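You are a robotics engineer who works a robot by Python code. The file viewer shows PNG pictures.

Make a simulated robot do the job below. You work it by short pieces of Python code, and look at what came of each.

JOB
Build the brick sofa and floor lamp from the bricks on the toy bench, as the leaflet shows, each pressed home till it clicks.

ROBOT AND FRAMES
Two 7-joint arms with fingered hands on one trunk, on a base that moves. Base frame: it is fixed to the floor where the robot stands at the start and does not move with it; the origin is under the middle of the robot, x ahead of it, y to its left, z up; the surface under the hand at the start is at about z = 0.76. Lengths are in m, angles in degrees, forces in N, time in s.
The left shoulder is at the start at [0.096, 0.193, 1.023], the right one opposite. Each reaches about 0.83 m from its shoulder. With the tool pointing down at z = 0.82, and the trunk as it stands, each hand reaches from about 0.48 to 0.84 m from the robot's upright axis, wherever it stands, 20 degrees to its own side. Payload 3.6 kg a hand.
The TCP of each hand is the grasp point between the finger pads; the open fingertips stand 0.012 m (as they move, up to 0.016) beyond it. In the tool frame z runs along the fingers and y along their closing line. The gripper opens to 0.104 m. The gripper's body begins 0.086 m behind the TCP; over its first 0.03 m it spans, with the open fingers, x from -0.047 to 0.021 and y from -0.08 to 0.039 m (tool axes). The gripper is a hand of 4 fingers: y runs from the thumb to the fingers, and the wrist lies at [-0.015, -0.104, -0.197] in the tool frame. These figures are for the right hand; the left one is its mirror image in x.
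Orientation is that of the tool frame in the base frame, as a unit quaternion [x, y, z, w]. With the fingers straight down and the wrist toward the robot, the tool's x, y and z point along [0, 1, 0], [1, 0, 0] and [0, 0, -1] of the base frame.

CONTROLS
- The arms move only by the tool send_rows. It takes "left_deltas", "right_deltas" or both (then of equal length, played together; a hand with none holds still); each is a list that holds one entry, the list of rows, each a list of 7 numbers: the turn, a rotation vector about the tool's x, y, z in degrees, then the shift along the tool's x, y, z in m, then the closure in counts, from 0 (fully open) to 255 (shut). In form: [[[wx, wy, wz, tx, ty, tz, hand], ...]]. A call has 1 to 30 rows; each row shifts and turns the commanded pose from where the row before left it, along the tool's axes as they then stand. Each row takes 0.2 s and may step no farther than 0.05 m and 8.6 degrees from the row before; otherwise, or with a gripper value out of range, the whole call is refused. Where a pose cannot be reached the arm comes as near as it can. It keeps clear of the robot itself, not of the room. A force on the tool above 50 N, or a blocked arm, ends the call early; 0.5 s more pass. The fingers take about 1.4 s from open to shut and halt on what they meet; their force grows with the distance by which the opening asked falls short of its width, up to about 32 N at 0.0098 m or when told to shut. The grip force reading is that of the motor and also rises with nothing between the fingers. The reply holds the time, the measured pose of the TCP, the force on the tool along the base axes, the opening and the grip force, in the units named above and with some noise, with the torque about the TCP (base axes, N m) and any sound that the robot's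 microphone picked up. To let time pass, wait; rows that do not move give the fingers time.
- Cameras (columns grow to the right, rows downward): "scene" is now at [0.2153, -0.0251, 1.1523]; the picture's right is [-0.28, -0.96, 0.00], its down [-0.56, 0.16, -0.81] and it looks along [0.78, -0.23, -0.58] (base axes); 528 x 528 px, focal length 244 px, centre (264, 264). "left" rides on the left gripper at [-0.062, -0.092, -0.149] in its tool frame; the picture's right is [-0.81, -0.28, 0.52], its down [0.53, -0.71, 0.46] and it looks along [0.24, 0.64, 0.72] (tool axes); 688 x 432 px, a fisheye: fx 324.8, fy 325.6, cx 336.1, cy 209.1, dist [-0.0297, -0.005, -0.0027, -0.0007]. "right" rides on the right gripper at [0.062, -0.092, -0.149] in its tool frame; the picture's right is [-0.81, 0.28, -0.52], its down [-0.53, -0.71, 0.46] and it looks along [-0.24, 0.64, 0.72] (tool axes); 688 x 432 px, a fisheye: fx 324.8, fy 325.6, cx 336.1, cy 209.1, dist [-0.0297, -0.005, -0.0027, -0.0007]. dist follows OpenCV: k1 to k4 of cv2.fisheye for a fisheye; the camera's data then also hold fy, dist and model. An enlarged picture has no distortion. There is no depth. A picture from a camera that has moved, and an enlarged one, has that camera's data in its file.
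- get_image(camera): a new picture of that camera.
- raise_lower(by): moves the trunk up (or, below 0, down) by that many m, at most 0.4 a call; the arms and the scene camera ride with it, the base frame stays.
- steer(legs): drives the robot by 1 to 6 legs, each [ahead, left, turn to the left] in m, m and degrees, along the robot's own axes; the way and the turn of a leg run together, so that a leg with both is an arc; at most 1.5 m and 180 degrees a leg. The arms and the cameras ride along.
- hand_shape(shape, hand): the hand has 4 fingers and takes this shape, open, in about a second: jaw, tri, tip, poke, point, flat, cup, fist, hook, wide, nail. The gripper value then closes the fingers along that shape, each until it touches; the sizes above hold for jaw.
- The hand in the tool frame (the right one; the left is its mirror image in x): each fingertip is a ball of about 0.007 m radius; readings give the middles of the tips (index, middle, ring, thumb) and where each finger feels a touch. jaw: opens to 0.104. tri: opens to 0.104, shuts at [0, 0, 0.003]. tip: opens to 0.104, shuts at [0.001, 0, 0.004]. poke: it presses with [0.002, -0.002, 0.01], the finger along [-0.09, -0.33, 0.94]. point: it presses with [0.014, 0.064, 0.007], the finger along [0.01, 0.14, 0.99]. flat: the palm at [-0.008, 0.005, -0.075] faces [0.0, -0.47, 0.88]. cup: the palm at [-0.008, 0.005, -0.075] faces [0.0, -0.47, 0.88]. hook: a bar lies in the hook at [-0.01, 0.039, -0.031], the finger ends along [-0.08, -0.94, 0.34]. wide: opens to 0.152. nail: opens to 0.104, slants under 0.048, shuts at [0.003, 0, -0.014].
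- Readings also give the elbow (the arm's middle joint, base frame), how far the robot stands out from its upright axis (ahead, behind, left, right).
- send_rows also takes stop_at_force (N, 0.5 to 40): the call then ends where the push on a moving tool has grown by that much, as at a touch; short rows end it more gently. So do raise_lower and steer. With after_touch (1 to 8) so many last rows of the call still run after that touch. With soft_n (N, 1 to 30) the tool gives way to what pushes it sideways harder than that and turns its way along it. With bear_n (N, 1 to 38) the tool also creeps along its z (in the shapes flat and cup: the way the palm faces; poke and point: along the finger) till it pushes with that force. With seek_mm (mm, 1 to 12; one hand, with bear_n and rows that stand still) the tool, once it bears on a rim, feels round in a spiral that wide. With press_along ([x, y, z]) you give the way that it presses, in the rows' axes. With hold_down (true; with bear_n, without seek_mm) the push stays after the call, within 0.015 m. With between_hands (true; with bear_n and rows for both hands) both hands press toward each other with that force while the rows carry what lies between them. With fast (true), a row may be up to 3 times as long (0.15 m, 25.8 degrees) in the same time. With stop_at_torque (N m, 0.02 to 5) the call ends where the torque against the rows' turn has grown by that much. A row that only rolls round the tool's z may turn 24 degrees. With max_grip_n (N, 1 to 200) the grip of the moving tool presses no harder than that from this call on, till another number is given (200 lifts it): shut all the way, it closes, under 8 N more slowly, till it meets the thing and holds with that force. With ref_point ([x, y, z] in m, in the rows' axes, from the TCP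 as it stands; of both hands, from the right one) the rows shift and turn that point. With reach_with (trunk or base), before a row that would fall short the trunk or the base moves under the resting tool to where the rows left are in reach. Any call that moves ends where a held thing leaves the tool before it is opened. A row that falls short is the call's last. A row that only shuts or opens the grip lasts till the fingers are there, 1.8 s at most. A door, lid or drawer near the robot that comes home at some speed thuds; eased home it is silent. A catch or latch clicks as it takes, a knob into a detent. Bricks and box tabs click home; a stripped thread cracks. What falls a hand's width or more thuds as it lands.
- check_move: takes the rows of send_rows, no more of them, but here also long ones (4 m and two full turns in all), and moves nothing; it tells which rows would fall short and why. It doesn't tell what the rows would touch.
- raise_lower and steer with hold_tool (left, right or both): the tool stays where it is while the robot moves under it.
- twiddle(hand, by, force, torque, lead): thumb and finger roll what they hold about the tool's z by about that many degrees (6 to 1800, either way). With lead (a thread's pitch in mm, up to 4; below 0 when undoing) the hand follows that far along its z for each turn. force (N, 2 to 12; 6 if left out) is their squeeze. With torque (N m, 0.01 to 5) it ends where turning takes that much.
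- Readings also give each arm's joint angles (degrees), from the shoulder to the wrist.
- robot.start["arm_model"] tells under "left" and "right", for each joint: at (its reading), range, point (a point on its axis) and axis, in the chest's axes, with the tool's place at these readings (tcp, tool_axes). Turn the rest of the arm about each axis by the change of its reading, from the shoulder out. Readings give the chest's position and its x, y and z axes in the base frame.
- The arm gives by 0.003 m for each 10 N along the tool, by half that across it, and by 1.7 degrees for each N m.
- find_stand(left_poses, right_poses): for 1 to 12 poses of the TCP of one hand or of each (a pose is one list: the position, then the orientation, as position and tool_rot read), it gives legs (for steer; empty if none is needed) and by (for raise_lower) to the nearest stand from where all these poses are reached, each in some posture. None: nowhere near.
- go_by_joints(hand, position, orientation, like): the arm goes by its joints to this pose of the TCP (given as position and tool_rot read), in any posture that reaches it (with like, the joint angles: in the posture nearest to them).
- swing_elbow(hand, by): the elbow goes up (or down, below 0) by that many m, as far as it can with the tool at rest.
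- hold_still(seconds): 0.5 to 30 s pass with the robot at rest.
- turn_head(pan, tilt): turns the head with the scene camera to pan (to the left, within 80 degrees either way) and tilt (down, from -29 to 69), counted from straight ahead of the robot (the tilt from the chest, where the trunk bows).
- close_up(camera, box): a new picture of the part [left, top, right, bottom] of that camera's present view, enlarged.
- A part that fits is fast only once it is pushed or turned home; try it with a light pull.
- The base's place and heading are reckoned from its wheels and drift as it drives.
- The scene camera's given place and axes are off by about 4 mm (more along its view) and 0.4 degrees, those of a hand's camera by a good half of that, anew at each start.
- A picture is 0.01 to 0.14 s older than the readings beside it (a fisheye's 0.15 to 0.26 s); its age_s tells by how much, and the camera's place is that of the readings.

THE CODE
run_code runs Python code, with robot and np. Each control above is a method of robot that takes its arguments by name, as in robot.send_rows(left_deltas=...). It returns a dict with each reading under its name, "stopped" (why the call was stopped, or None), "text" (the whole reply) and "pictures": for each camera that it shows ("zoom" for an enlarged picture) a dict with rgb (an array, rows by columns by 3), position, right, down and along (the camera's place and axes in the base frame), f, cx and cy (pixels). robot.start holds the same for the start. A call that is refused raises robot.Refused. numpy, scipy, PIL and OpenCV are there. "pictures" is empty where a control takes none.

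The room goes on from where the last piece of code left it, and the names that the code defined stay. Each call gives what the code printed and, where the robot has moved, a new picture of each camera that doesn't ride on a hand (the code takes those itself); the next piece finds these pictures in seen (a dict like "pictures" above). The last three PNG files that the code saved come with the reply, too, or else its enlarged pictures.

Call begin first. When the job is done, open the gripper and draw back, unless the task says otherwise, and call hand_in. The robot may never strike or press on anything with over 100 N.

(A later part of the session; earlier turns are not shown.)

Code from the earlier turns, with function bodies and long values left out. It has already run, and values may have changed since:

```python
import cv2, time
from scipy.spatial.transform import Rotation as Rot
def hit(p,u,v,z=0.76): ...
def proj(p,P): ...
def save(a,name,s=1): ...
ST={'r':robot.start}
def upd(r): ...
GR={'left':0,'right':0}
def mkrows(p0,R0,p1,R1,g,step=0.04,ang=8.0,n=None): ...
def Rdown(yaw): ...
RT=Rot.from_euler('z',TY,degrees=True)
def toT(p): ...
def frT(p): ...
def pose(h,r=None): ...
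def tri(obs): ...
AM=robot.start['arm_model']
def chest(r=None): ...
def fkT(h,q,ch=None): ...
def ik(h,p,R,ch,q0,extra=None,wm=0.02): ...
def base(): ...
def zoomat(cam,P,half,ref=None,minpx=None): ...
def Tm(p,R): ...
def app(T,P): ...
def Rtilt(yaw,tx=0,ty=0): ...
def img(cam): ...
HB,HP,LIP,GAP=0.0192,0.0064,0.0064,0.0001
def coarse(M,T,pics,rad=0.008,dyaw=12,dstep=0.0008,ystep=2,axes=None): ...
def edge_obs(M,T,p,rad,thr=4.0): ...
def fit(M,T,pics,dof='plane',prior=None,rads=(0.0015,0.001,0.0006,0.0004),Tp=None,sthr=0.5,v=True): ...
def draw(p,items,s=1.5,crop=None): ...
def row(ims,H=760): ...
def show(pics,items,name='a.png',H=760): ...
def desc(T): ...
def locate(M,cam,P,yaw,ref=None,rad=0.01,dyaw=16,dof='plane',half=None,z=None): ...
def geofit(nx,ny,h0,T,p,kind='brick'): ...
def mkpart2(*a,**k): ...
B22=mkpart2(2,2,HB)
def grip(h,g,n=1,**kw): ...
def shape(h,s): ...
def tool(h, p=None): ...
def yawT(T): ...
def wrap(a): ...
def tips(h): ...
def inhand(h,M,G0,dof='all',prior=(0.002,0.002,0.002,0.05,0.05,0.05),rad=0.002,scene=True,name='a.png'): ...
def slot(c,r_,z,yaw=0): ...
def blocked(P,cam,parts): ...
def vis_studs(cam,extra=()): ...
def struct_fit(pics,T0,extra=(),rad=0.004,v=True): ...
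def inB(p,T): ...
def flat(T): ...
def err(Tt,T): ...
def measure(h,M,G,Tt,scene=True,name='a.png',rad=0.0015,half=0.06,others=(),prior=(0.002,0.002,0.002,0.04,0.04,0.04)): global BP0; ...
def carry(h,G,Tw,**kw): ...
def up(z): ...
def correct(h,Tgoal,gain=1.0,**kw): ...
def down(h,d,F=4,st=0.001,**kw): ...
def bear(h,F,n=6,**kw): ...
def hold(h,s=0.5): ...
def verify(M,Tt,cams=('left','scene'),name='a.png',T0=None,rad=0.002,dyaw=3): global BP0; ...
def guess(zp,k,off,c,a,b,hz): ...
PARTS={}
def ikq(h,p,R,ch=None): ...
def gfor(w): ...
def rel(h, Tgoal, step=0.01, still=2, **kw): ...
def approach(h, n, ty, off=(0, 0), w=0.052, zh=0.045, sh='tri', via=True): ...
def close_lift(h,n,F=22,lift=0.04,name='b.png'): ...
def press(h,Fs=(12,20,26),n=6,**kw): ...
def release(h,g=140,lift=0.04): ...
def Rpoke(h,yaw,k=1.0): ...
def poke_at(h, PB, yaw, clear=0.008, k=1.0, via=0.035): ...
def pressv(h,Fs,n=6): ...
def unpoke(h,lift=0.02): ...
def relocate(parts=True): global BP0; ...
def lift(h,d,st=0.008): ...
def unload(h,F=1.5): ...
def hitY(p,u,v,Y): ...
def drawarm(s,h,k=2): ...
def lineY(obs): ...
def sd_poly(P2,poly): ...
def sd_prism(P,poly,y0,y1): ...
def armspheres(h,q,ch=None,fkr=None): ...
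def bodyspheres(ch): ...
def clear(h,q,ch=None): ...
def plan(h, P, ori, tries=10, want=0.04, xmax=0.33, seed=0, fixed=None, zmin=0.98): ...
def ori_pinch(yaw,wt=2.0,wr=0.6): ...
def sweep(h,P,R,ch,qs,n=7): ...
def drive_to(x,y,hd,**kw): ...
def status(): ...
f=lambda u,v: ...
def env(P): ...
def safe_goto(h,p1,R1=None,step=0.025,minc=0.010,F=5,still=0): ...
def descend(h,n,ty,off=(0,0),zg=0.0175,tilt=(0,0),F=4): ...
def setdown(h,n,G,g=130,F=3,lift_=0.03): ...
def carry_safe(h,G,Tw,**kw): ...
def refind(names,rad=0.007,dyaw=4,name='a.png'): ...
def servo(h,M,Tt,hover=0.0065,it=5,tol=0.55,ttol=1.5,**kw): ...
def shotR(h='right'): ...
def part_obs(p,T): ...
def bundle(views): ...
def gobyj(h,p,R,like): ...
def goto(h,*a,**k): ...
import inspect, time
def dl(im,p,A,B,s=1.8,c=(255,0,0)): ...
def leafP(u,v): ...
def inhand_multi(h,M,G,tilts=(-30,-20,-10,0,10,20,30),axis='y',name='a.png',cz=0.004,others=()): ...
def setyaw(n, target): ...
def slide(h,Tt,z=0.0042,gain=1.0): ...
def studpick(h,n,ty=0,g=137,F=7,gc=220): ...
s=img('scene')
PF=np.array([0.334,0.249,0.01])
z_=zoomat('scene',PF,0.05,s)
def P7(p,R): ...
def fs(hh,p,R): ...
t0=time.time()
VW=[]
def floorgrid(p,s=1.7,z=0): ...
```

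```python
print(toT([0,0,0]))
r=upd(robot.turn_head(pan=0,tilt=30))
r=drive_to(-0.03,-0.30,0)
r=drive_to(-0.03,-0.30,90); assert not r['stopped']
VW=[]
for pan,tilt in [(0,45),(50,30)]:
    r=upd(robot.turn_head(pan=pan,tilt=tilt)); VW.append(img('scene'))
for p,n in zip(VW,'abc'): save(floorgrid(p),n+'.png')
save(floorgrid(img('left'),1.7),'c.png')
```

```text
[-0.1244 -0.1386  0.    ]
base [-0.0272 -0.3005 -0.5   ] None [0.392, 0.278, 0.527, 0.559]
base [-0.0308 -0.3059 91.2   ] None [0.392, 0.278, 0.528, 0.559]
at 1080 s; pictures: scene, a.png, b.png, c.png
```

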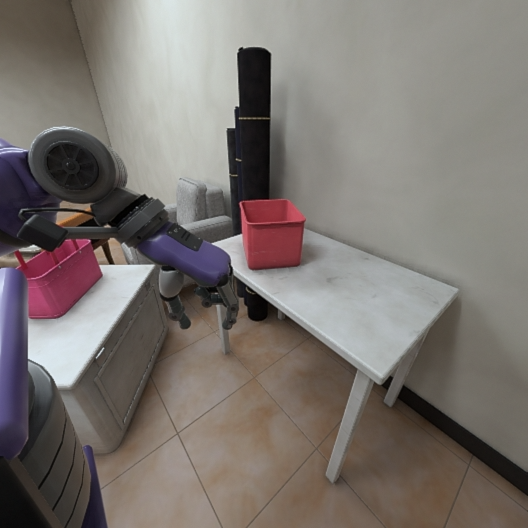

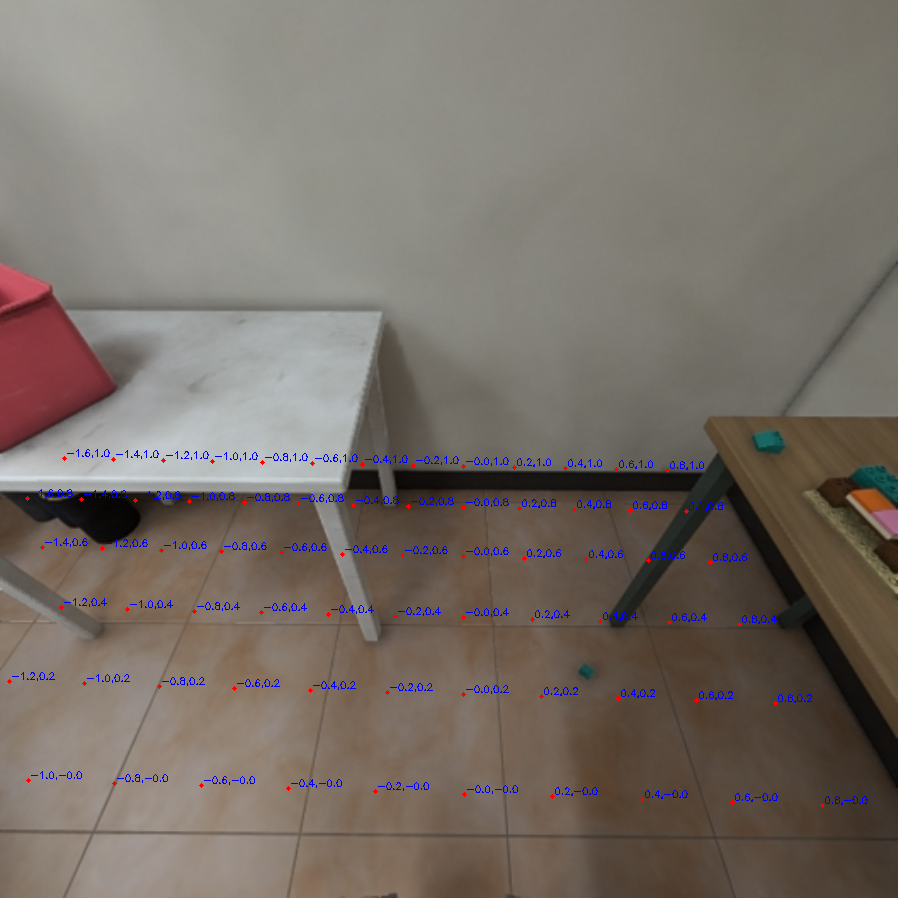

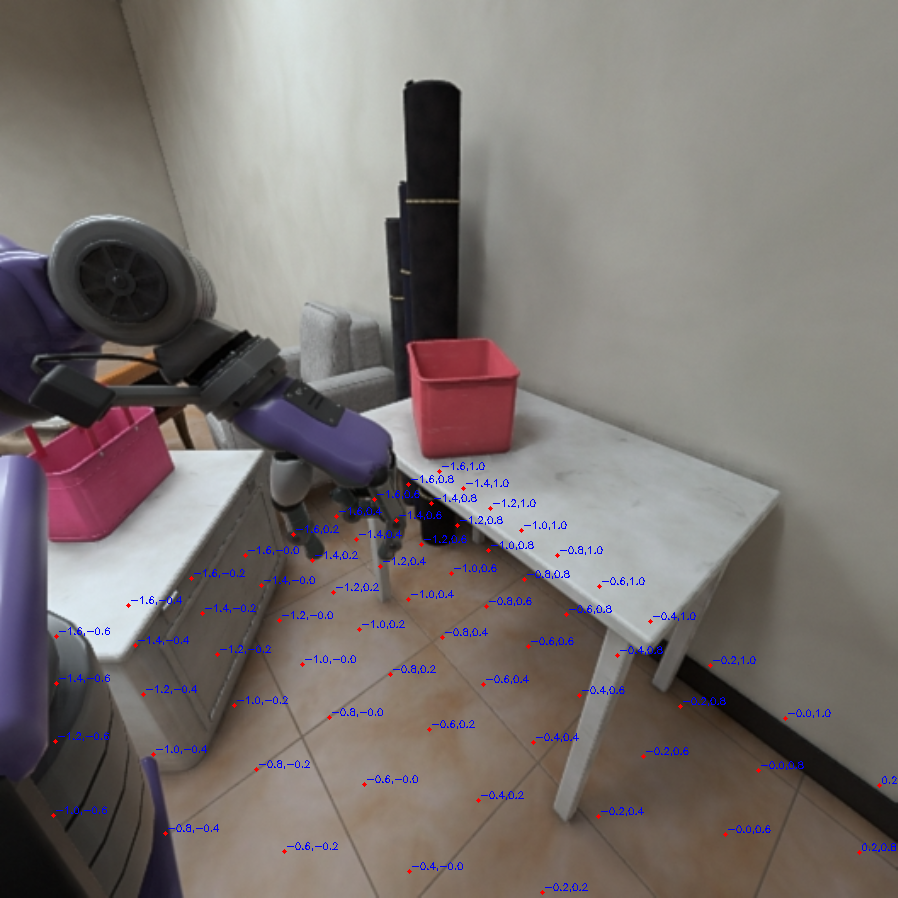

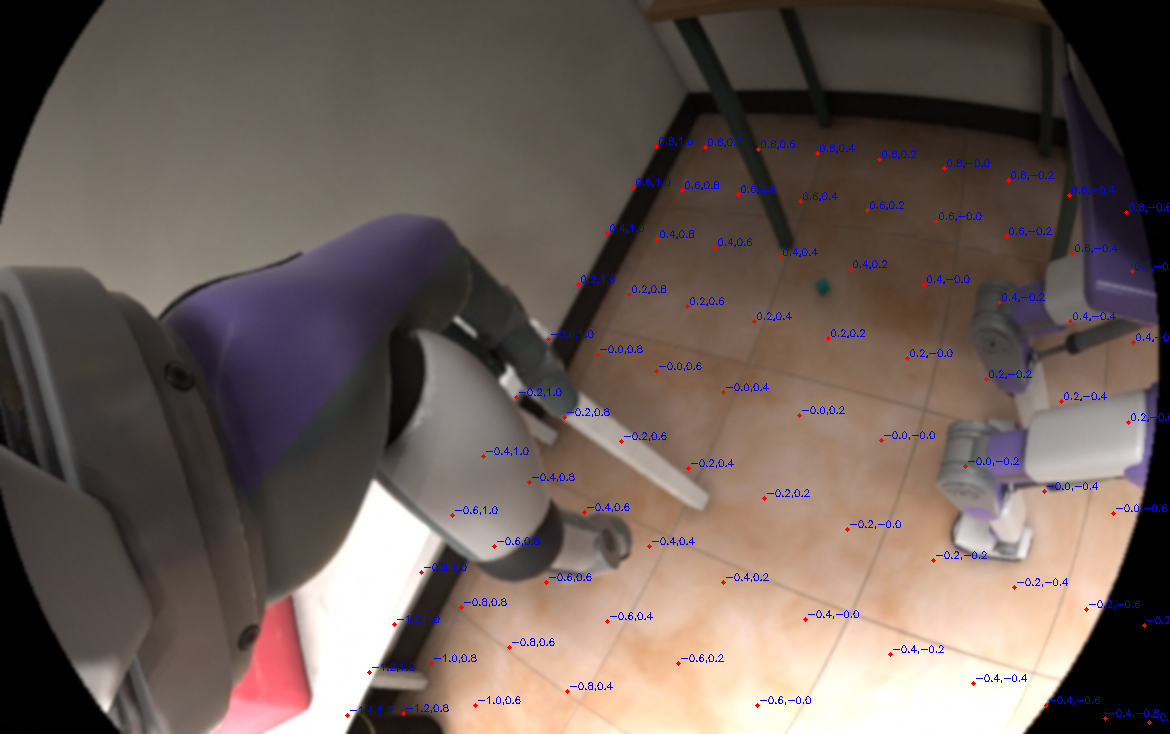

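```python
r=upd(robot.turn_head(pan=0,tilt=45))
r=drive_to(-0.22,-0.36,90); assert not r['stopped']
def rel(x,y,z):
    b=base(); a=np.radians(b[2]); return np.array([b[0]+x*np.cos(a)-y*np.sin(a),b[1]+x*np.sin(a)+y*np.cos(a),z])
def unrel(P):
    b=base(); a=np.radians(b[2]); d=np.array(P)[...,:2]-b[:2]; return np.concatenate([d@np.array([[np.cos(a),-np.sin(a)],[np.sin(a),np.cos(a)]]),np.array(P)[...,2:]],-1)
print(unrel(chest()[0]),[ST['r'][h+'_joint angles'] for h in ('left','right')])
for hh,sg in (('left',1),('right',-1)):
    for P,yw,tx in [((0.30,0.28,0.62),0,0),((0.25,0.30,0.55),0,0),((0.25,0.30,0.55),-40*sg,0),((0.2,0.30,0.45),-40*sg,0),((0.35,0.27,0.65),0,-30)]:
        for g0 in ([40,20,-30,80,60*sg,-50*sg,0],[40,20,-30,80,110*sg,-50*sg,-60 if sg>0 else -120]):
            q,e,m=ik(hh,rel(P[0],sg*P[1],P[2]),Rtilt(90+yw,tx,0),chest(),np.array(g0,float)); print(hh,P,yw,tx,q.round(0),round(e,4),round(m),'elbow',unrel(fkT(hh,q)[2][3]).round(2))
```

```text
base [-0.2152 -0.3553 89.7   ] None [0.392, 0.278, 0.528, 0.558]
[0.0649 0.0023 1.1102] [[116.2, 126.5, -61.5, 141.7, 124.6, -66.6, -23.0], [116.2, 114.5, -59.5, 142.5, -92.7, 74.6, -138.3]]
left (0.3, 0.28, 0.62) 0 0 [-10.  32.   4. 127.  12. -46.  23.] 0.0 17 elbow [-0.08  0.36  0.89]
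left (0.3, 0.28, 0.62) 0 0 [-11.  40.  -1. 127.   7. -45.  35.] 0.0 17 elbow [-0.06  0.39  0.9 ]
left (0.25, 0.3, 0.55) 0 0 [-15.  33.  -0. 114.   5. -28.  28.] 0.0 30 elbow [-0.09  0.36  0.9 ]
left (0.25, 0.3, 0.55) 0 0 [-15.  29.   3. 114.  11. -29.  19.] 0.0 30 elbow [-0.1   0.35  0.89]
left (0.25, 0.3, 0.55) -40 0 [-11.  43.   1. 106.  71. -30. -54.] 0.0 38 elbow [-0.05  0.41  0.92]
left (0.25, 0.3, 0.55) -40 0 [-10.  34.   8. 106.  69. -40. -60.] 0.0 38 elbow [-0.07  0.37  0.89]
left (0.2, 0.3, 0.45) -40 0 [ 17.  58. -57.  82.  52.  11. -17.] 0.0 62 elbow [0.05 0.45 0.92]
left (0.2, 0.3, 0.45) -40 0 [ -4.  34.  -7.  82.  95. -25. -91.] 0.0 57 elbow [-0.05  0.37  0.87]
left (0.35, 0.27, 0.65) 0 -30 [-13.  18.   6. 120.  -8.  -9.  26.] 0.0 24 elbow [-0.11  0.29  0.87]
left (0.35, 0.27, 0.65) 0 -30 [-13.  31.  -2. 120. 124.  17. -97.] 0.0 24 elbow [-0.09  0.35  0.89]
right (0.3, 0.28, 0.62) 0 0 [-11.  39.   1. 127.  10. -44.  31.] 0.0 17 elbow [-0.07 -0.39  0.9 ]
right (0.3, 0.28, 0.62) 0 0 [ -10.   28.    7.  127. -164.   47. -165.] 0.0 0 elbow [-0.08 -0.34  0.88]
right (0.25, 0.3, 0.55) 0 0 [-15.  30.   3. 113.  12. -28.  19.] 0.0 31 elbow [-0.1  -0.35  0.9 ]
right (0.25, 0.3, 0.55) 0 0 [ -15.   27.    5.  113. -164.   29. -168.] 0.0 0 elbow [-0.1  -0.33  0.89]
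right (0.25, 0.3, 0.55) 40 0 [  5.  71. -38. 105.  -1.  -3.  41.] 0.0 39 elbow [ 0.05 -0.48  0.98]
right (0.25, 0.3, 0.55) 40 0 [   3.   70.  -34.  105. -157.    3. -164.] 0.0 7 elbow [ 0.04 -0.48  0.98]
right (0.2, 0.3, 0.45) 40 0 [  7.  53. -39.  82. -10.   8.  36.] 0.0 62 elbow [ 0.01 -0.43  0.91]
right (0.2, 0.3, 0.45) 40 0 [  11.   56.  -47.   82. -159.   -9. -171.] 0.0 1 elbow [ 0.03 -0.44  0.91]
right (0.35, 0.27, 0.65) 0 -30 [-13.  17.   8. 119.  11.  -8.   8.] 0.0 25 elbow [-0.11 -0.28  0.87]
right (0.35, 0.27, 0.65) 0 -30 [ -13.   21.    8.  119. -164.    7. -172.] 0.0107 0 elbow [-0.11 -0.31  0.88]
at 1084 s; pictures: scene
```

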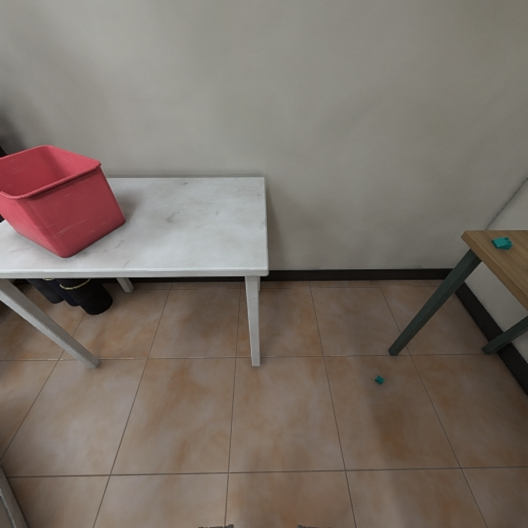

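```python
def sweepchk(hh,q1,n=25):
    qa=np.array(ST['r'][hh+'_joint angles']); w=(9,); lo=np.full(3,9.); hi=-lo
    for s_ in np.linspace(0,1,n):
        q=qa+(q1-qa)*s_; w=min(w,clear(hh,q)); C_,R_=armspheres(hh,q); lo=np.minimum(lo,(C_-R_[:,None]).min(0)); hi=np.maximum(hi,(C_+R_[:,None]).max(0))
    print(hh,'sweep',w,lo.round(2),hi.round(2)); return w,lo,hi
for hh,sg in (('left',1),('right',-1)):
    P=rel(0.33,sg*0.27,0.64); q1,e,m=ik(hh,P,Rdown(90),chest(),np.array([-10,28,4,125,12,-46,23.])); print(q1.round(0),e,m)
    w,lo,hi=sweepchk(hh,q1)
    if w[0]>0.04 and lo[0]>-0.85: r=gobyj(hh,P,Rdown(90),q1)
print(ST['r']['stands out'])
```

```text
[ -4.  29.   3. 129.  14. -55.  19.] 1.4285006898586568e-06 15.075103018738787
left sweep (0.793, 'fing', 'table') [-0.78 -0.49  0.65] [-0.37  0.12  1.25]
t=1088.8 left p=[-0.4821 -0.0216  0.6411] yaw=90.2 z=[ 0.  0. -1.] F=[ 0.3 -0.5 -0.3] T=[-0.   -0.02  0.  ] w=0.0428 gf=0.0 stop=None
[-3.4, 29.4, 3.6, 129.2, 13.9, -55.0, 19.6]
[ -4.  33.   3. 129.  14. -53.  23.] 1.4323970854211312e-06 15.265602486930476
right sweep (0.168, 'elbow', 'table') [-0.14 -0.46  0.65] [0.34 0.18 1.25]
t=1093.5 right p=[ 0.0559 -0.027   0.6396] yaw=90.0 z=[ 0.002  0.002 -1.   ] F=[-0.5  1.4  0. ] T=[-0.   -0.01 -0.01] w=0.0255 gf=0.1 stop=None
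[-4.2, 32.1, 2.9, 128.9, 14.1, -53.4, 21.7]
[0.387, 0.278, 0.417, 0.431]
at 1094 s; pictures: scene
```

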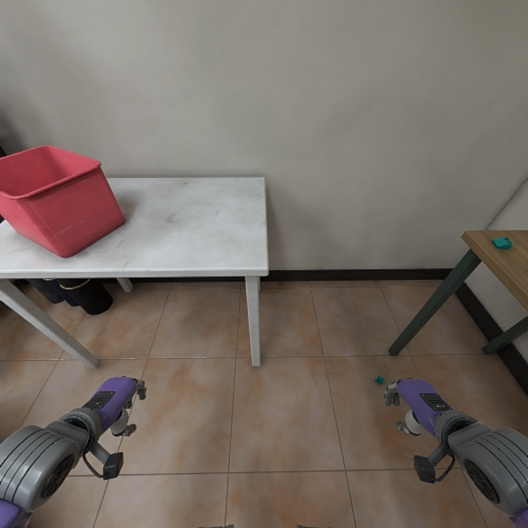

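```python
CH=[]
def chinfo():
    c,C=chest(); s=img('scene'); pit=np.degrees(np.arcsin(-C[2,0])); CH.append((*unrel(c),pit))
    print('chest',unrel(c).round(3),'pitch',round(pit,1),'cam',unrel(s['position']).round(3),'out',ST['r']['stands out'],ST['r']['trunk travel left (down, up)'])
    for hh in ('left','right'): print('   ',hh,unrel(pose(hh)[0]).round(3),ST['r'][hh+'_joint angles'],'elbow',unrel(toT(ST['r'][hh+'_elbow'])).round(2))
chinfo()
for by in (-0.12,-0.11,-0.11):
    r=upd(robot.raise_lower(by=by)); print(r['stopped']); chinfo()
    if r['stopped']: break
save(row([img('left')['rgb'],img('right')['rgb']],560),'a.png')
```

```text
chest [0.065 0.002 1.11 ] pitch 32.7 cam [0.197 0.003 1.216] out [0.387, 0.278, 0.417, 0.431] [-0.33, 0.206]
    left [0.329 0.269 0.64 ] [-3.5, 29.3, 3.5, 129.0, 13.8, -54.8, 19.6] elbow [-0.06  0.35  0.86]
    right [ 0.33 -0.27  0.64] [-4.2, 32.1, 2.9, 128.9, 14.1, -53.4, 21.7] elbow [-0.05 -0.36  0.87]
None
chest [0.09  0.002 0.995] pitch 38.9 cam [0.227 0.003 1.095] out [0.387, 0.296, 0.407, 0.419] [-0.21, 0.326]
    left [0.329 0.27  0.521] [-2.5, 27.3, 5.5, 130.8, 13.3, -52.3, 17.8] elbow [-0.06  0.34  0.76]
    right [ 0.331 -0.27   0.52 ] [-3.3, 29.5, 5.2, 130.6, 13.6, -51.0, 19.2] elbow [-0.05 -0.35  0.76]
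None
chest [0.126 0.    0.875] pitch 45.1 cam [0.268 0.003 0.97 ] out [0.4, 0.299, 0.399, 0.408] [-0.1, 0.436]
    left [0.329 0.27  0.411] [-4.6, 25.6, 8.8, 135.5, 13.3, -49.5, 16.7] elbow [-0.05  0.33  0.66]
    right [ 0.331 -0.269  0.41 ] [-5.2, 27.3, 9.0, 135.3, 13.8, -48.7, 17.3] elbow [-0.05 -0.34  0.66]
None
chest [0.148 0.002 0.79 ] pitch 47.6 cam [0.292 0.003 0.882] out [0.425, 0.29, 0.386, 0.394] [0.0, 0.536]
    left [0.33  0.27  0.312] [-6.3, 23.3, 9.2, 134.3, 12.4, -44.3, 14.8] elbow [-0.05  0.32  0.58]
    right [ 0.331 -0.27   0.31 ] [-6.8, 24.7, 9.3, 134.0, 12.9, -43.6, 15.1] elbow [-0.05 -0.32  0.59]
at 1099 s; pictures: scene, a.png
```

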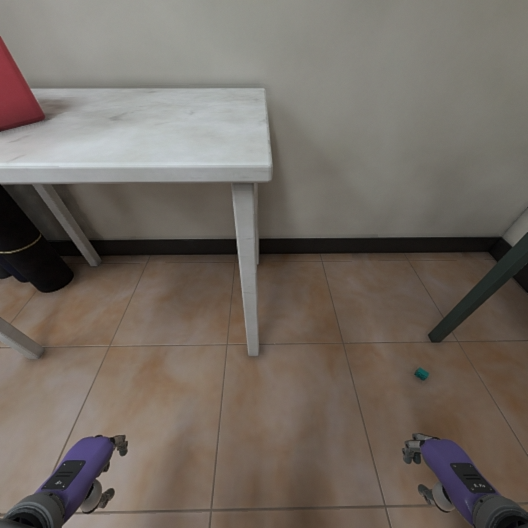

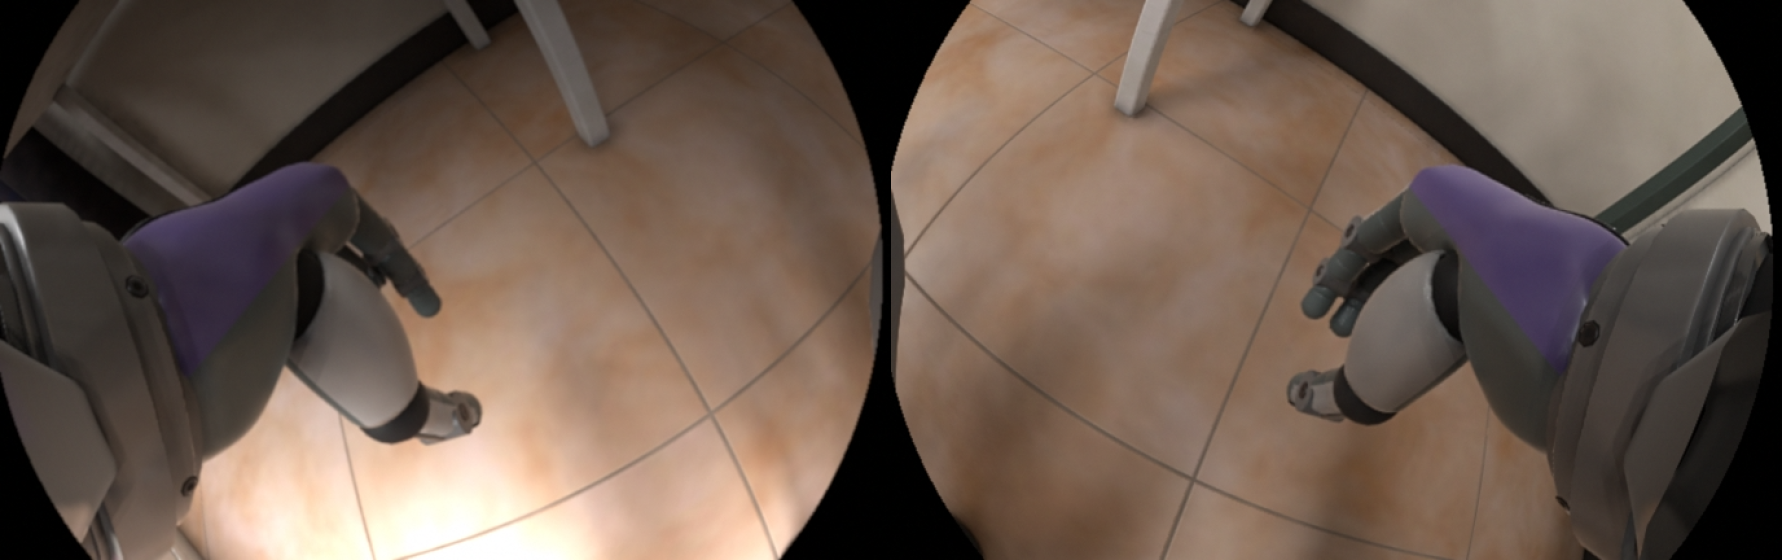

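```python
CLOW=chest(); bLOW=base()
s=img('scene'); PF=hit(s,422,374,z=0.016); print(PF)
z_=zoomat('scene',PF,0.04,s); save(z_['rgb'],'a.png',1.4)
qn=np.array([50,15,0,25,10,20,15.])
for tx in (0,10,20,28):
    out=[]
    for x,y in [(0.15,-0.25),(0.2,-0.25),(0.25,-0.25),(0.3,-0.25),(0.2,-0.3),(0.25,-0.3),(0.25,-0.35),(0.3,-0.2)]:
        q,e,m=ik('right',rel(x,y,0.022),Rtilt(90,tx,0),chest(),qn); out.append(f'{(x,y)} e{e*1000:.0f} j4={q[3]:.0f} j6={q[5]:.0f}')
    print(tx,out)
```

```text
[0.33   0.2575 0.016 ]
0 ['(0.15, -0.25) e0 j4=47 j6=25', '(0.2, -0.25) e0 j4=52 j6=18', '(0.25, -0.25) e0 j4=54 j6=11', '(0.3, -0.25) e0 j4=53 j6=7', '(0.2, -0.3) e0 j4=47 j6=21', '(0.25, -0.3) e0 j4=49 j6=15', '(0.25, -0.35) e0 j4=40 j6=21', '(0.3, -0.2) e0 j4=56 j6=6']
10 ['(0.15, -0.25) e0 j4=58 j6=6', '(0.2, -0.25) e0 j4=61 j6=-0', '(0.25, -0.25) e0 j4=61 j6=-6', '(0.3, -0.25) e0 j4=59 j6=-10', '(0.2, -0.3) e0 j4=56 j6=3', '(0.25, -0.3) e0 j4=57 j6=-2', '(0.25, -0.35) e0 j4=50 j6=6', '(0.3, -0.2) e0 j4=61 j6=-12']
20 ['(0.15, -0.25) e0 j4=64 j6=-11', '(0.2, -0.25) e0 j4=65 j6=-16', '(0.25, -0.25) e0 j4=64 j6=-20', '(0.3, -0.25) e0 j4=60 j6=-22', '(0.2, -0.3) e0 j4=61 j6=-11', '(0.25, -0.3) e0 j4=59 j6=-14', '(0.25, -0.35) e0 j4=53 j6=21', '(0.3, -0.2) e0 j4=62 j6=-26']
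28 ['(0.15, -0.25) e0 j4=66 j6=-21', '(0.2, -0.25) e0 j4=65 j6=-25', '(0.25, -0.25) e0 j4=63 j6=-29', '(0.3, -0.25) e0 j4=58 j6=-34', '(0.2, -0.3) e0 j4=61 j6=-18', '(0.25, -0.3) e0 j4=59 j6=-23', '(0.25, -0.35) e0 j4=52 j6=-12', '(0.3, -0.2) e0 j4=60 j6=-36']
at 1099 s; pictures: a.png
```

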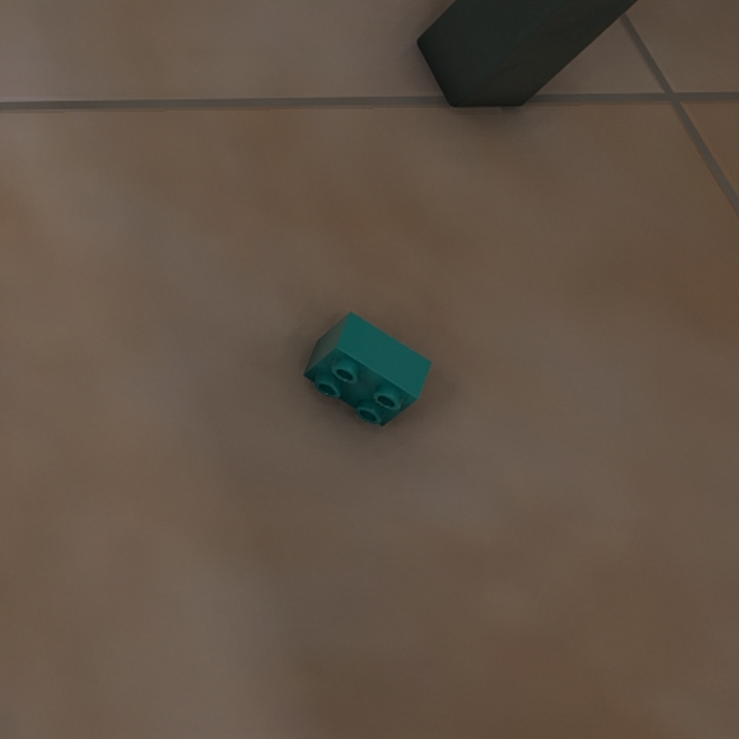

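```python
TS=Tm([-HB/2,0,0.0159],Rot.from_euler('y',90,degrees=True))   # part frame in the lying frame: studs along +x
def movemodel(M,T):
    R=T[:3,:3]; return dict(E=[(app(T,a),app(T,b),R@n1,R@n2) for a,b,n1,n2 in M['E']],studs=np.zeros((0,3)),h=0.032,nx=2,ny=2,kind='side',c=app(T,M['c']))
B22S=movemodel(B22,TS)
Tf,z_=locate(B22S,'scene',PF,-125,s,rad=0.012,dyaw=24,half=0.04,z=0.0); show([z_],[(B22S,Tf)],H=700); PARTS['tealA']=(B22S,Tf)
# room model with the floor-level things
def sd_box(P,lo,hi):
    q=np.maximum(np.array(lo)-P,P-np.array(hi)); return np.linalg.norm(np.maximum(q,0),axis=1)+np.minimum(q.max(1),0)
BOX={'bench':([0.395,-3,0.66],[1.0,0.43,0.77]),'leg':([0.415,0.355,0],[0.475,0.415,0.7]),'legs':([0.415,-0.45,0],[0.475,-0.30,0.7]),'wtab':([-1.3,0.27,0],[-0.20,0.9,0.75]),'lwall':([-3,0.86,0],[3,1,3])}
def room(C_,R_):
    d=np.stack([sd_box(C_,*b) for b in BOX.values()],1)-R_[:,None]; return d
def chlow(x,y,hd):
    Rz=Rot.from_euler('z',hd,degrees=True); return np.array([x,y,0.79])+Rz.apply([0.148,0,0]),(Rz*Rot.from_euler('y',47.6,degrees=True)).as_matrix()
def bodylow(x,y,hd):
    ch=chlow(x,y,hd); C_,R_=bodyspheres(ch); Rz=Rot.from_euler('z',hd,degrees=True)
    ex=np.array([x,y,0])+Rz.apply([[0.30,0,0.91],[0.24,0.12,0.25],[0.24,-0.12,0.25],[0.05,0.12,0.05],[0.05,-0.12,0.05]])
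    return np.vstack([C_,ex]),np.r_[R_,0.125,0.08,0.08,0.1,0.1]
Pb=Tf[:3,3]+[0,0,0.022]; yS=yawT(Tf); print('studs point to',yS)
for x,y,hd in [(0.04,0.02,90),(0.03,0.05,80),(0.02,0.08,70),(0.0,0.08,70),(0.0,0.12,60),(0.02,0.0,80)]:
    Cb,Rb=bodylow(x,y,hd); db=room(Cb,Rb).min(0).round(3)
    for yw in (yS+90,yS+180,yS+270):
        for tx in (0,15):
            q,e,m=ik('right',Pb,Rtilt(yw,tx,0),chlow(x,y,hd),np.array([50,15,0,50,10,-10,15.]))
            C_,R_=armspheres('right',q,chlow(x,y,hd)); d=room(C_,R_)
            if e<0.002: print((x,y,hd),'body',db[[0,3]],'yaw',round(yw),tx,q.round(0),round(m),'arm',d.min(0).round(3)[:2])
```

```text
fit inl/edges/studs [(112, 222, 0)]
   xyz=[0.3287 0.2577 0.    ] rpy=[   0.     0.  -129.8] 23.4
studs point to -129.82532115631983
(0.04, 0.02, 90) body [0.075 0.015] yaw -40 0 [ 48. -18.  54.  48. -72. -49. 131.] 5 arm [0.119 0.097]
(0.04, 0.02, 90) body [0.075 0.015] yaw -40 15 [ 29.   1.   8.  61. -18. -56. 134.] 24 arm [0.089 0.063]
(0.04, 0.02, 90) body [0.075 0.015] yaw 50 0 [ 19.   7.  -5.  56. -88. -23. 131.] 30 arm [0.08  0.073]
(0.04, 0.02, 90) body [0.075 0.015] yaw 50 15 [ 20.   8.   1.  63. -20. -20.  61.] 31 arm [0.076 0.063]
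(0.04, 0.02, 90) body [0.075 0.015] yaw 140 0 [ 39.  34. -57.  38.  -2.  32.  18.] 36 arm [0.038 0.084]
(0.04, 0.02, 90) body [0.075 0.015] yaw 140 15 [ 52.  42. -87.  56.  67.   8. -29.] 54 arm [0.014 0.066]
(0.03, 0.05, 80) body [ 0.06 -0.01] yaw -40 0 [ 39.  -8.  11.  47. -48. -62. 141.] 15 arm [0.092 0.097]
(0.03, 0.05, 80) body [ 0.06 -0.01] yaw -40 15 [ 30.  -3.   9.  61. -26. -54. 128.] 20 arm [0.086 0.063]
(0.03, 0.05, 80) body [ 0.06 -0.01] yaw 50 0 [ 21.   7.  -8.  56. -93. -20. 128.] 30 arm [0.073 0.073]
(0.03, 0.05, 80) body [ 0.06 -0.01] yaw 50 15 [ 22.   9.  -5.  64. -21. -21.  57.] 32 arm [0.067 0.063]
(0.03, 0.05, 80) body [ 0.06 -0.01] yaw 140 0 [ 43.  34. -60.  41. -14.  29.  23.] 39 arm [0.025 0.084]
(0.03, 0.05, 80) body [ 0.06 -0.01] yaw 140 15 [ 45.  38. -65.  57.  92.  -8. -79.] 55 arm [0.019 0.08 ]
(0.02, 0.08, 70) body [0.051 0.01 ] yaw -40 0 [ 39.  -9.   5.  46. -53. -61. 141.] 14 arm [0.087 0.097]
(0.02, 0.08, 70) body [0.051 0.01 ] yaw -40 15 [ 31.   2.  -8.  60. -23. -57. 133.] 25 arm [0.073 0.063]
(0.02, 0.08, 70) body [0.051 0.01 ] yaw 50 0 [ 22.   7. -10.  56. -98. -17. 126.] 30 arm [0.071 0.073]
(0.02, 0.08, 70) body [0.051 0.01 ] yaw 50 15 [ 23.   8.  -7.  64. -18. -21.  46.] 31 arm [0.067 0.063]
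(0.02, 0.08, 70) body [0.051 0.01 ] yaw 140 0 [ 50.  33. -71.  42. -18.  27.  26.] 40 arm [0.017 0.084]
(0.02, 0.08, 70) body [0.051 0.01 ] yaw 140 15 [ 49.  35. -69.  58.  80. -12. -72.] 56 arm [0.014 0.082]
(0.0, 0.08, 70) body [ 0.071 -0.009] yaw -40 0 [ 40.  -9.  10.  46. -54. -59. 138.] 14 arm [0.105 0.097]
(0.0, 0.08, 70) body [ 0.071 -0.009] yaw -40 15 [ 32.   2.  -3.  60. -23. -55. 128.] 25 arm [0.093 0.063]
(0.0, 0.08, 70) body [ 0.071 -0.009] yaw 50 0 [  22.    7.   -6.   56. -102.  -14.  128.] 30 arm [0.09  0.073]
(0.0, 0.08, 70) body [ 0.071 -0.009] yaw 50 15 [ 24.  10.  -6.  63. -12. -20.  41.] 33 arm [0.083 0.063]
(0.0, 0.08, 70) body [ 0.071 -0.009] yaw 140 0 [ 51.  33. -69.  38. -20.  31.  27.] 36 arm [0.037 0.084]
(0.0, 0.08, 70) body [ 0.071 -0.009] yaw 140 15 [ 54.  37. -77.  55. 101. -10. -87.] 53 arm [0.026 0.078]
(0.0, 0.12, 60) body [0.06  0.029] yaw -40 0 [ 38.  -6.  -6.  46. -51. -61. 141.] 17 arm [0.093 0.097]
(0.0, 0.12, 60) body [0.06  0.029] yaw -40 15 [ 32.   3. -12.  60. -25. -55. 129.] 26 arm [0.084 0.063]
(0.0, 0.12, 60) body [0.06  0.029] yaw 50 0 [ 22.   2.   1.  56.  37.   7. -28.] 25 arm [0.093 0.073]
(0.0, 0.12, 60) body [0.06  0.029] yaw 50 15 [ 25.   9.  -8.  63. -10. -20.  31.] 32 arm [0.081 0.063]
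(0.0, 0.12, 60) body [0.06  0.029] yaw 140 0 [ 58.  32. -85.  41. -15.  29.  25.] 39 arm [0.025 0.084]
(0.0, 0.12, 60) body [0.06  0.029] yaw 140 15 [ 56.  34. -78.  57.  83. -14. -78.] 55 arm [0.023 0.08 ]
(0.02, 0.0, 80) body [0.07  0.012] yaw -40 0 [ 52. -15.  38.  38. -72. -54. 137.] 8 arm [0.106 0.097]
(0.02, 0.0, 80) body [0.07  0.012] yaw -40 15 [ 39.  -6.  15.  55. -30. -55. 124.] 17 arm [0.097 0.063]
(0.02, 0.0, 80) body [0.07  0.012] yaw 50 0 [ 26.   7.  -8.  55. -80. -20. 114.] 30 arm [0.081 0.073]
(0.02, 0.0, 80) body [0.07  0.012] yaw 50 15 [ 29.  11.  -8.  61. -16. -25.  56.] 34 arm [0.073 0.063]
(0.02, 0.0, 80) body [0.07  0.012] yaw 140 0 [ 51.  32. -65.  35. -16.  31.  30.] 33 arm [0.037 0.084]
(0.02, 0.0, 80) body [0.07  0.012] yaw 140 15 [ 52.  36. -68.  52.  99. -12. -82.] 50 arm [0.029 0.079]
at 1099 s; pictures: a.png
```

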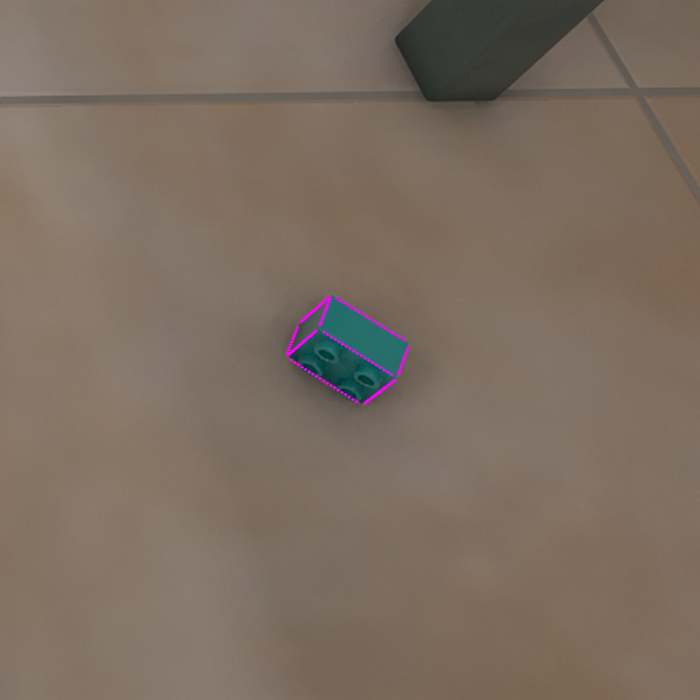

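```python
A=VW[0]; B=img('scene')
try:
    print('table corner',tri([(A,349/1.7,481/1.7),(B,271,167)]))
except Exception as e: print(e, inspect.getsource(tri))
h='right'; shape(h,'tip'); grip(h,gfor(0.056),2,max_grip_n=20)
for z in (0.20,0.12,0.07,0.022):
    q,e,m=ik(h,rel(0.28,-0.29,z),Rdown(140),chest(),np.array([40,30,-50,60,-5,15,20.])); print(z,q.round(0),round(e,4),'elbow',unrel(fkT(h,q)[2][3]).round(2))
def chkto(h,P,R):
    p0,R0=pose(h); rows=mkrows(p0,R0,P,R,GR[h],step=0.04,ang=8); return robot.check_move(**{h+'_deltas':[rows]})['text']
print(chkto(h,rel(0.28,-0.29,0.12),Rdown(140)))
print(chkto(h,rel(0.28,-0.29,0.02),Rdown(140)))
print(chkto('left',rel(0.16,0.29,0.25),Rdown(70)))
```

```text
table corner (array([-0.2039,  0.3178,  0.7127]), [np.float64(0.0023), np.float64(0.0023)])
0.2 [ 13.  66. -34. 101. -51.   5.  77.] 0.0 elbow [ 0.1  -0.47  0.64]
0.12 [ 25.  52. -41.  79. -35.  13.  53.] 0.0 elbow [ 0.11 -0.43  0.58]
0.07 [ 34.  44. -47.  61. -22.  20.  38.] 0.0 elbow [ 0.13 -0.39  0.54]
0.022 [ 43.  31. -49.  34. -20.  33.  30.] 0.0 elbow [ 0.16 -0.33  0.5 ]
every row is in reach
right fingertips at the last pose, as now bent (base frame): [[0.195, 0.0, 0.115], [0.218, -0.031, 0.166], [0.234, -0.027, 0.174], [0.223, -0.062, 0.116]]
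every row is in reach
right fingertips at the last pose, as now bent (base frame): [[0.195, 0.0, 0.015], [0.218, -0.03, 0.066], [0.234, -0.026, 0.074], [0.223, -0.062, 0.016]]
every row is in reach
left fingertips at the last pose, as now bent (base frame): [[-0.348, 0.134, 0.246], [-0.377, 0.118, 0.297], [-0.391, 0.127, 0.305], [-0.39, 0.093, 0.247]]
at 1101 s; pictures: scene
```

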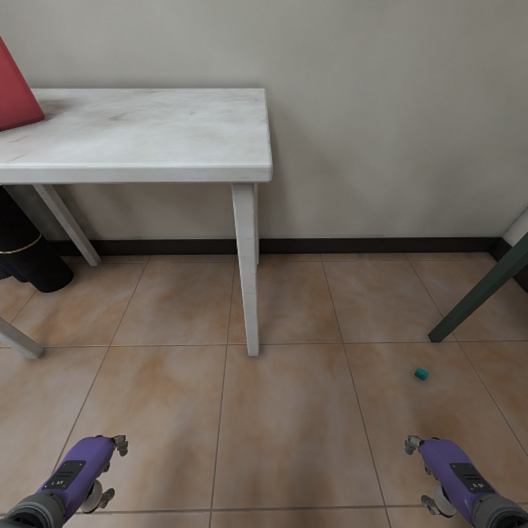

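```python
BOX['wtab']=([-1.3,0.31,0],[-0.195,0.9,0.72]); BOX['bench']=([0.395,-3,0.70],[1.0,0.43,0.77])
r=goto('left',rel(0.17,0.29,0.30),Rdown(80)); print(r['left_joint angles'],unrel(toT(r['left_elbow'])).round(2),r['stands out'])
ST0=(-0.01,-0.02,85); a=np.radians(ST0[2]); d=Pb[:2]-ST0[:2]; rx,ry=d@[np.cos(a),np.sin(a)],d@[-np.sin(a),np.cos(a)]; ywr=yS+90-ST0[2]; print(rx,ry,ywr)
Cb,Rb=bodylow(*ST0); print(room(Cb,Rb).min(0).round(3))
h='right'
for z in (0.20,0.12,0.07,0.022):
    q,e,m=ik(h,rel(rx,ry,z),Rtilt(base()[2]+ywr,3,0),chest(),np.array([30,5,5,60,-25,-55,130.])); C_,R_=armspheres(h,q,chlow(*ST0)); print(z,q.round(0),round(e,4),'elbow',unrel(fkT(h,q)[2][3]).round(2),room(C_,R_).min(0).round(3)[:3])
print(chkto(h,rel(rx,ry,0.15),Rdown(base()[2]+ywr)))
```

```text
t=1102.8 left p=[-0.5058 -0.1845  0.3027] yaw=79.7 z=[-0.003  0.004 -1.   ] F=[ 0.3  0.3 -0.4] T=[-0.    0.01  0.01] w=0.0428 gf=0.1 stop=None
[-38.3, 28.3, 12.9, 127.3, 15.1, -6.1, 7.6] [-0.11  0.35  0.73] [0.425, 0.29, 0.418, 0.394]
0.30612207296463273 -0.3132135552473366 -124.82532115631983
[0.112 0.239 0.259 0.038 0.442]
0.2 [ 25.   1.   6. 103. -26. -98. 119.] 0.0 elbow [ 0.07 -0.2   0.48] [0.131 0.087 0.342]
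0.12 [ 30.   6.  -1.  82. -21. -86. 132.] 0.0 elbow [ 0.1  -0.22  0.47] [0.122 0.087 0.35 ]
0.07 [ 37.   7.  -4.  65. -20. -77. 138.] 0.0 elbow [ 0.13 -0.23  0.47] [0.12  0.087 0.378]
0.022 [ 47.   6.  -5.  41. -23. -64. 143.] 0.0 elbow [ 0.19 -0.22  0.46] [0.122 0.087 0.409]
every row is in reach
right fingertips at the last pose, as now bent (base frame): [[0.257, -0.047, 0.145], [0.231, -0.018, 0.196], [0.216, -0.023, 0.204], [0.223, 0.014, 0.146]]
at 1103 s; pictures: scene
```

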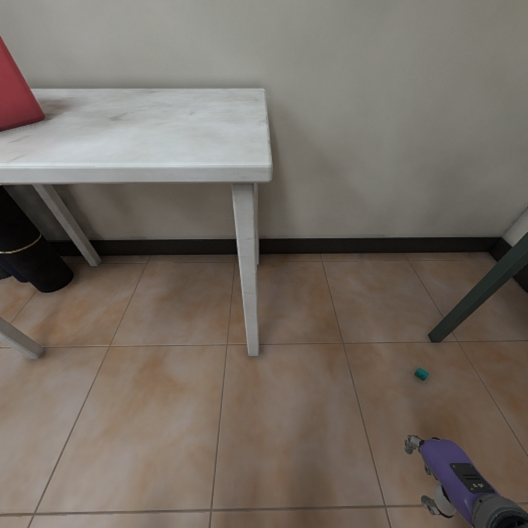

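```python
h='right'; Rf_=Rdown(base()[2]+ywr)
r=goto(h,rel(rx,ry,0.16),Rf_,stop_at_force=8); print(r['right_joint angles'],unrel(toT(r['right_elbow'])).round(2),r['stands out'])
r=goto(h,rel(rx,ry,0.04),Rf_,step=0.015,stop_at_force=5); print(r['right_joint angles'],unrel(toT(r['right_elbow'])).round(2),r['stands out'])
print(chkto(h,rel(rx,ry,0.018),Rf_))
r=upd(robot.turn_head(pan=-35,tilt=69)); save(img('scene')['rgb'],'a.png',1.6)
```

```text
t=1110.2 right p=[ 0.1    -0.0516  0.1594] yaw=-35.2 z=[ 0.003  0.003 -1.   ] F=[-0.5 -0.4  0.2] T=[0. 0. 0.] w=0.0553 gf=0.1 stop=None
[28.5, 11.3, -6.9, 92.0, -17.9, -97.8, 135.2] [ 0.09 -0.25  0.47] [0.437, 0.289, 0.418, 0.366]
t=1116.1 right p=[ 0.0997 -0.0495  0.0408] yaw=-35.2 z=[-0.008  0.001 -1.   ] F=[-0.1  0.3  0.5] T=[ 0.02  0.02 -0.01] w=0.0553 gf=0.1 stop=None
[44.1, 8.3, -11.8, 49.3, -18.0, -72.5, 145.3] [ 0.17 -0.23  0.46] [0.438, 0.29, 0.418, 0.367]
every row is in reach
right fingertips at the last pose, as now bent (base frame): [[0.257, -0.048, 0.014], [0.229, -0.018, 0.065], [0.214, -0.023, 0.073], [0.222, 0.014, 0.015]]
at 1118 s; pictures: scene, a.png
```

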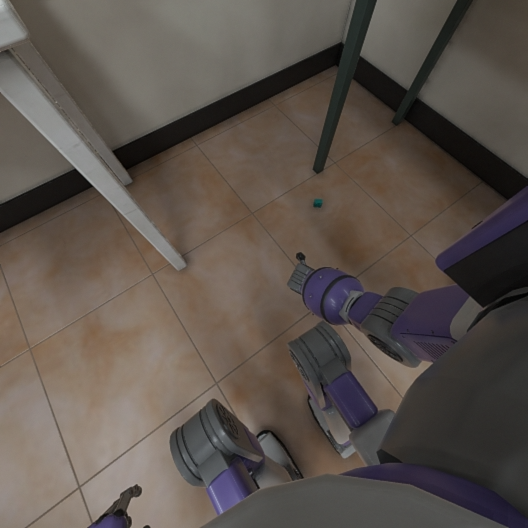

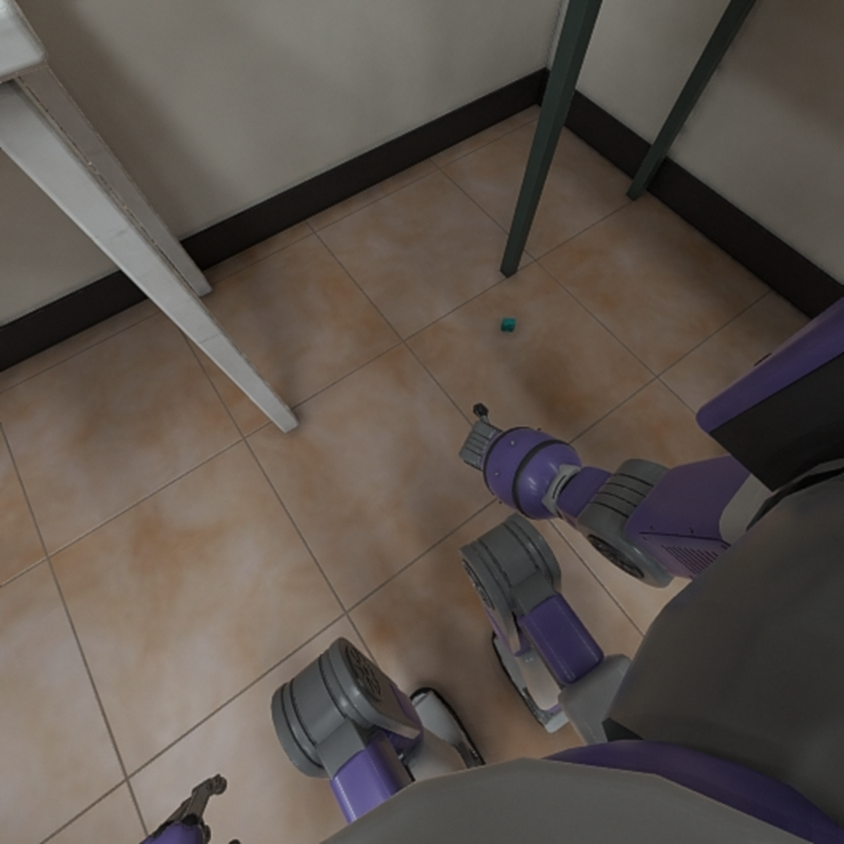

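```python
h='right'
r=goto(h,rel(rx,ry,0.13),Rf_,step=0.03,stop_at_force=8)
r=upd(robot.turn_head(pan=0,tilt=50))
r=drive_to(-0.02,-0.22,85); assert not r['stopped']
s=img('scene'); print(chest()[0]); Tf,z_=locate(B22S,'scene',Tf[:3,3],yawT(Tf),s,rad=0.02,dyaw=8,half=0.045,z=0.0)
print('leg',hit(s,*proj(s,[0.44,0.385,0])[0],z=0)); save(floorgrid(s),'a.png'); show([z_],[(B22S,Tf)],'b.png',400)
```

```text
t=1121.5 right p=[ 0.0994 -0.0517  0.1306] yaw=-35.2 z=[-0.003 -0.003 -1.   ] F=[-0.3 -0.5  0.2] T=[ 0.   -0.01 -0.02] w=0.0553 gf=0.0 stop=None
base [-0.0233 -0.2197 84.6   ] None [0.437, 0.289, 0.418, 0.366]
[-0.0122 -0.0723  0.7893]
  fit inl/edges/studs [(125, 222, 0)]
   xyz=[0.3258 0.2554 0.    ] rpy=[   0.     0.  -129.7] 20.6
leg [0.44  0.385 0.   ]
at 1126 s; pictures: scene, a.png, b.png
```

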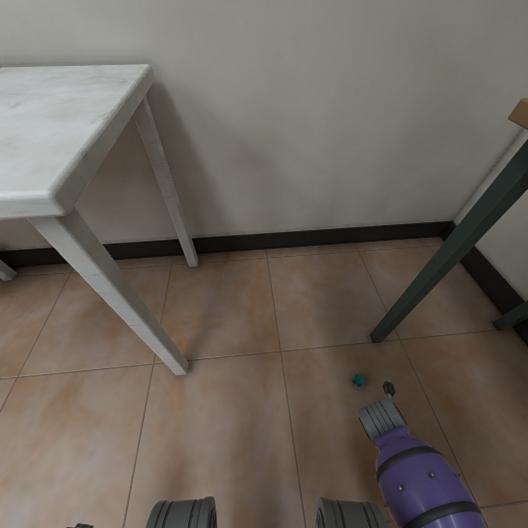

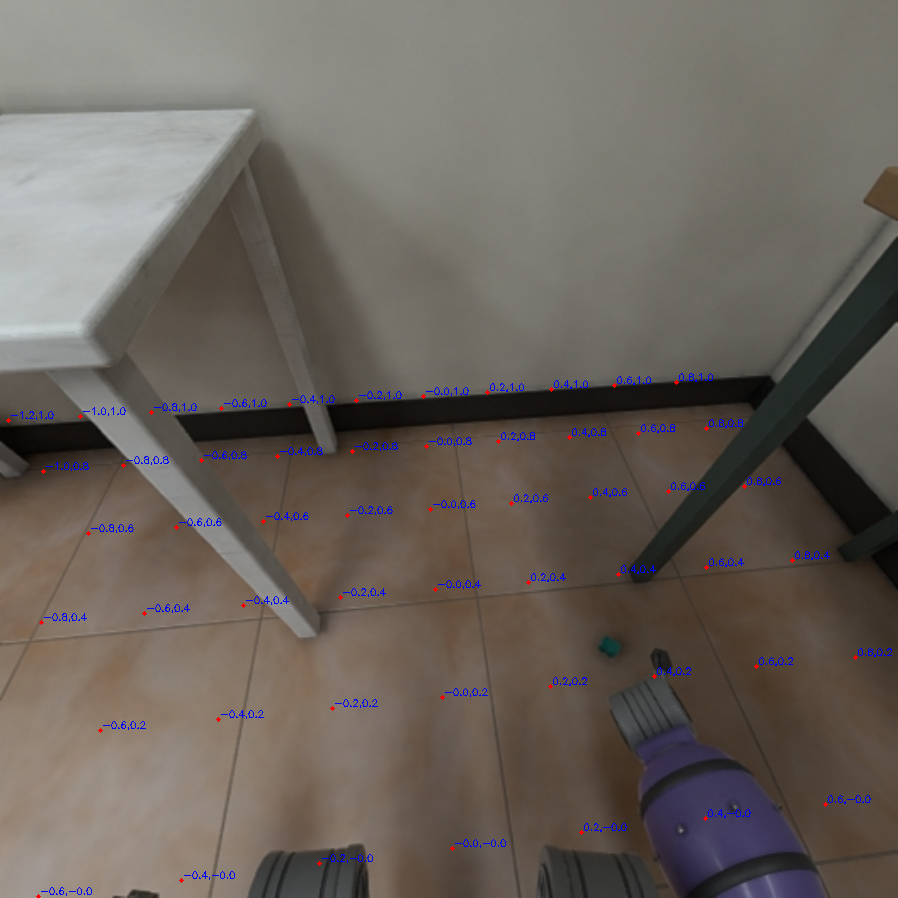

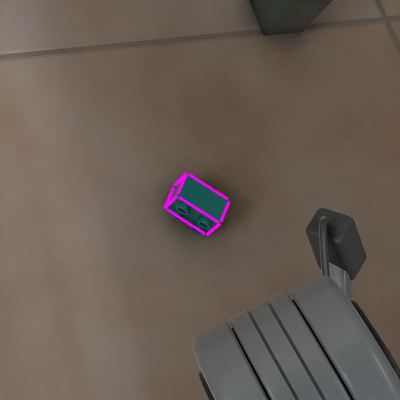

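```python
h='right'
r=drive_to(-0.008,-0.025,85); assert not r['stopped']
print(pose(h)[0],unrel(Tf[:3,3]))
Rf_=Rdown(yawT(Tf)+90)
r=goto(h,[Tf[0,3],Tf[1,3],0.075],Rf_,step=0.02,still=3,stop_at_force=5)
p=img(h); Tf,z_=locate(B22S,h,Tf[:3,3],yawT(Tf),p,rad=0.014,dyaw=6,half=0.04,z=0.0); PARTS['tealA']=(B22S,Tf)
save(p['rgb'],'a.png',1.4); show([z_],[(B22S,Tf)],'b.png',600)
```

```text
base [-0.0111 -0.029  84.8   ] None [0.437, 0.289, 0.418, 0.366]
[0.329  0.2468 0.1299] [ 0.3137 -0.3098  0.    ]
t=1131.1 right p=[0.3247 0.2556 0.0751] yaw=-39.6 z=[-0.    -0.003 -1.   ] F=[0.8 0.  0.3] T=[0.   0.01 0.  ] w=0.0553 gf=0.1 stop=None
  fit inl/edges/studs [(129, 222, 0)]
   xyz=[0.3226 0.2519 0.    ] rpy=[   0.    0. -134.] 18.9
at 1131 s; pictures: scene, a.png, b.png
```

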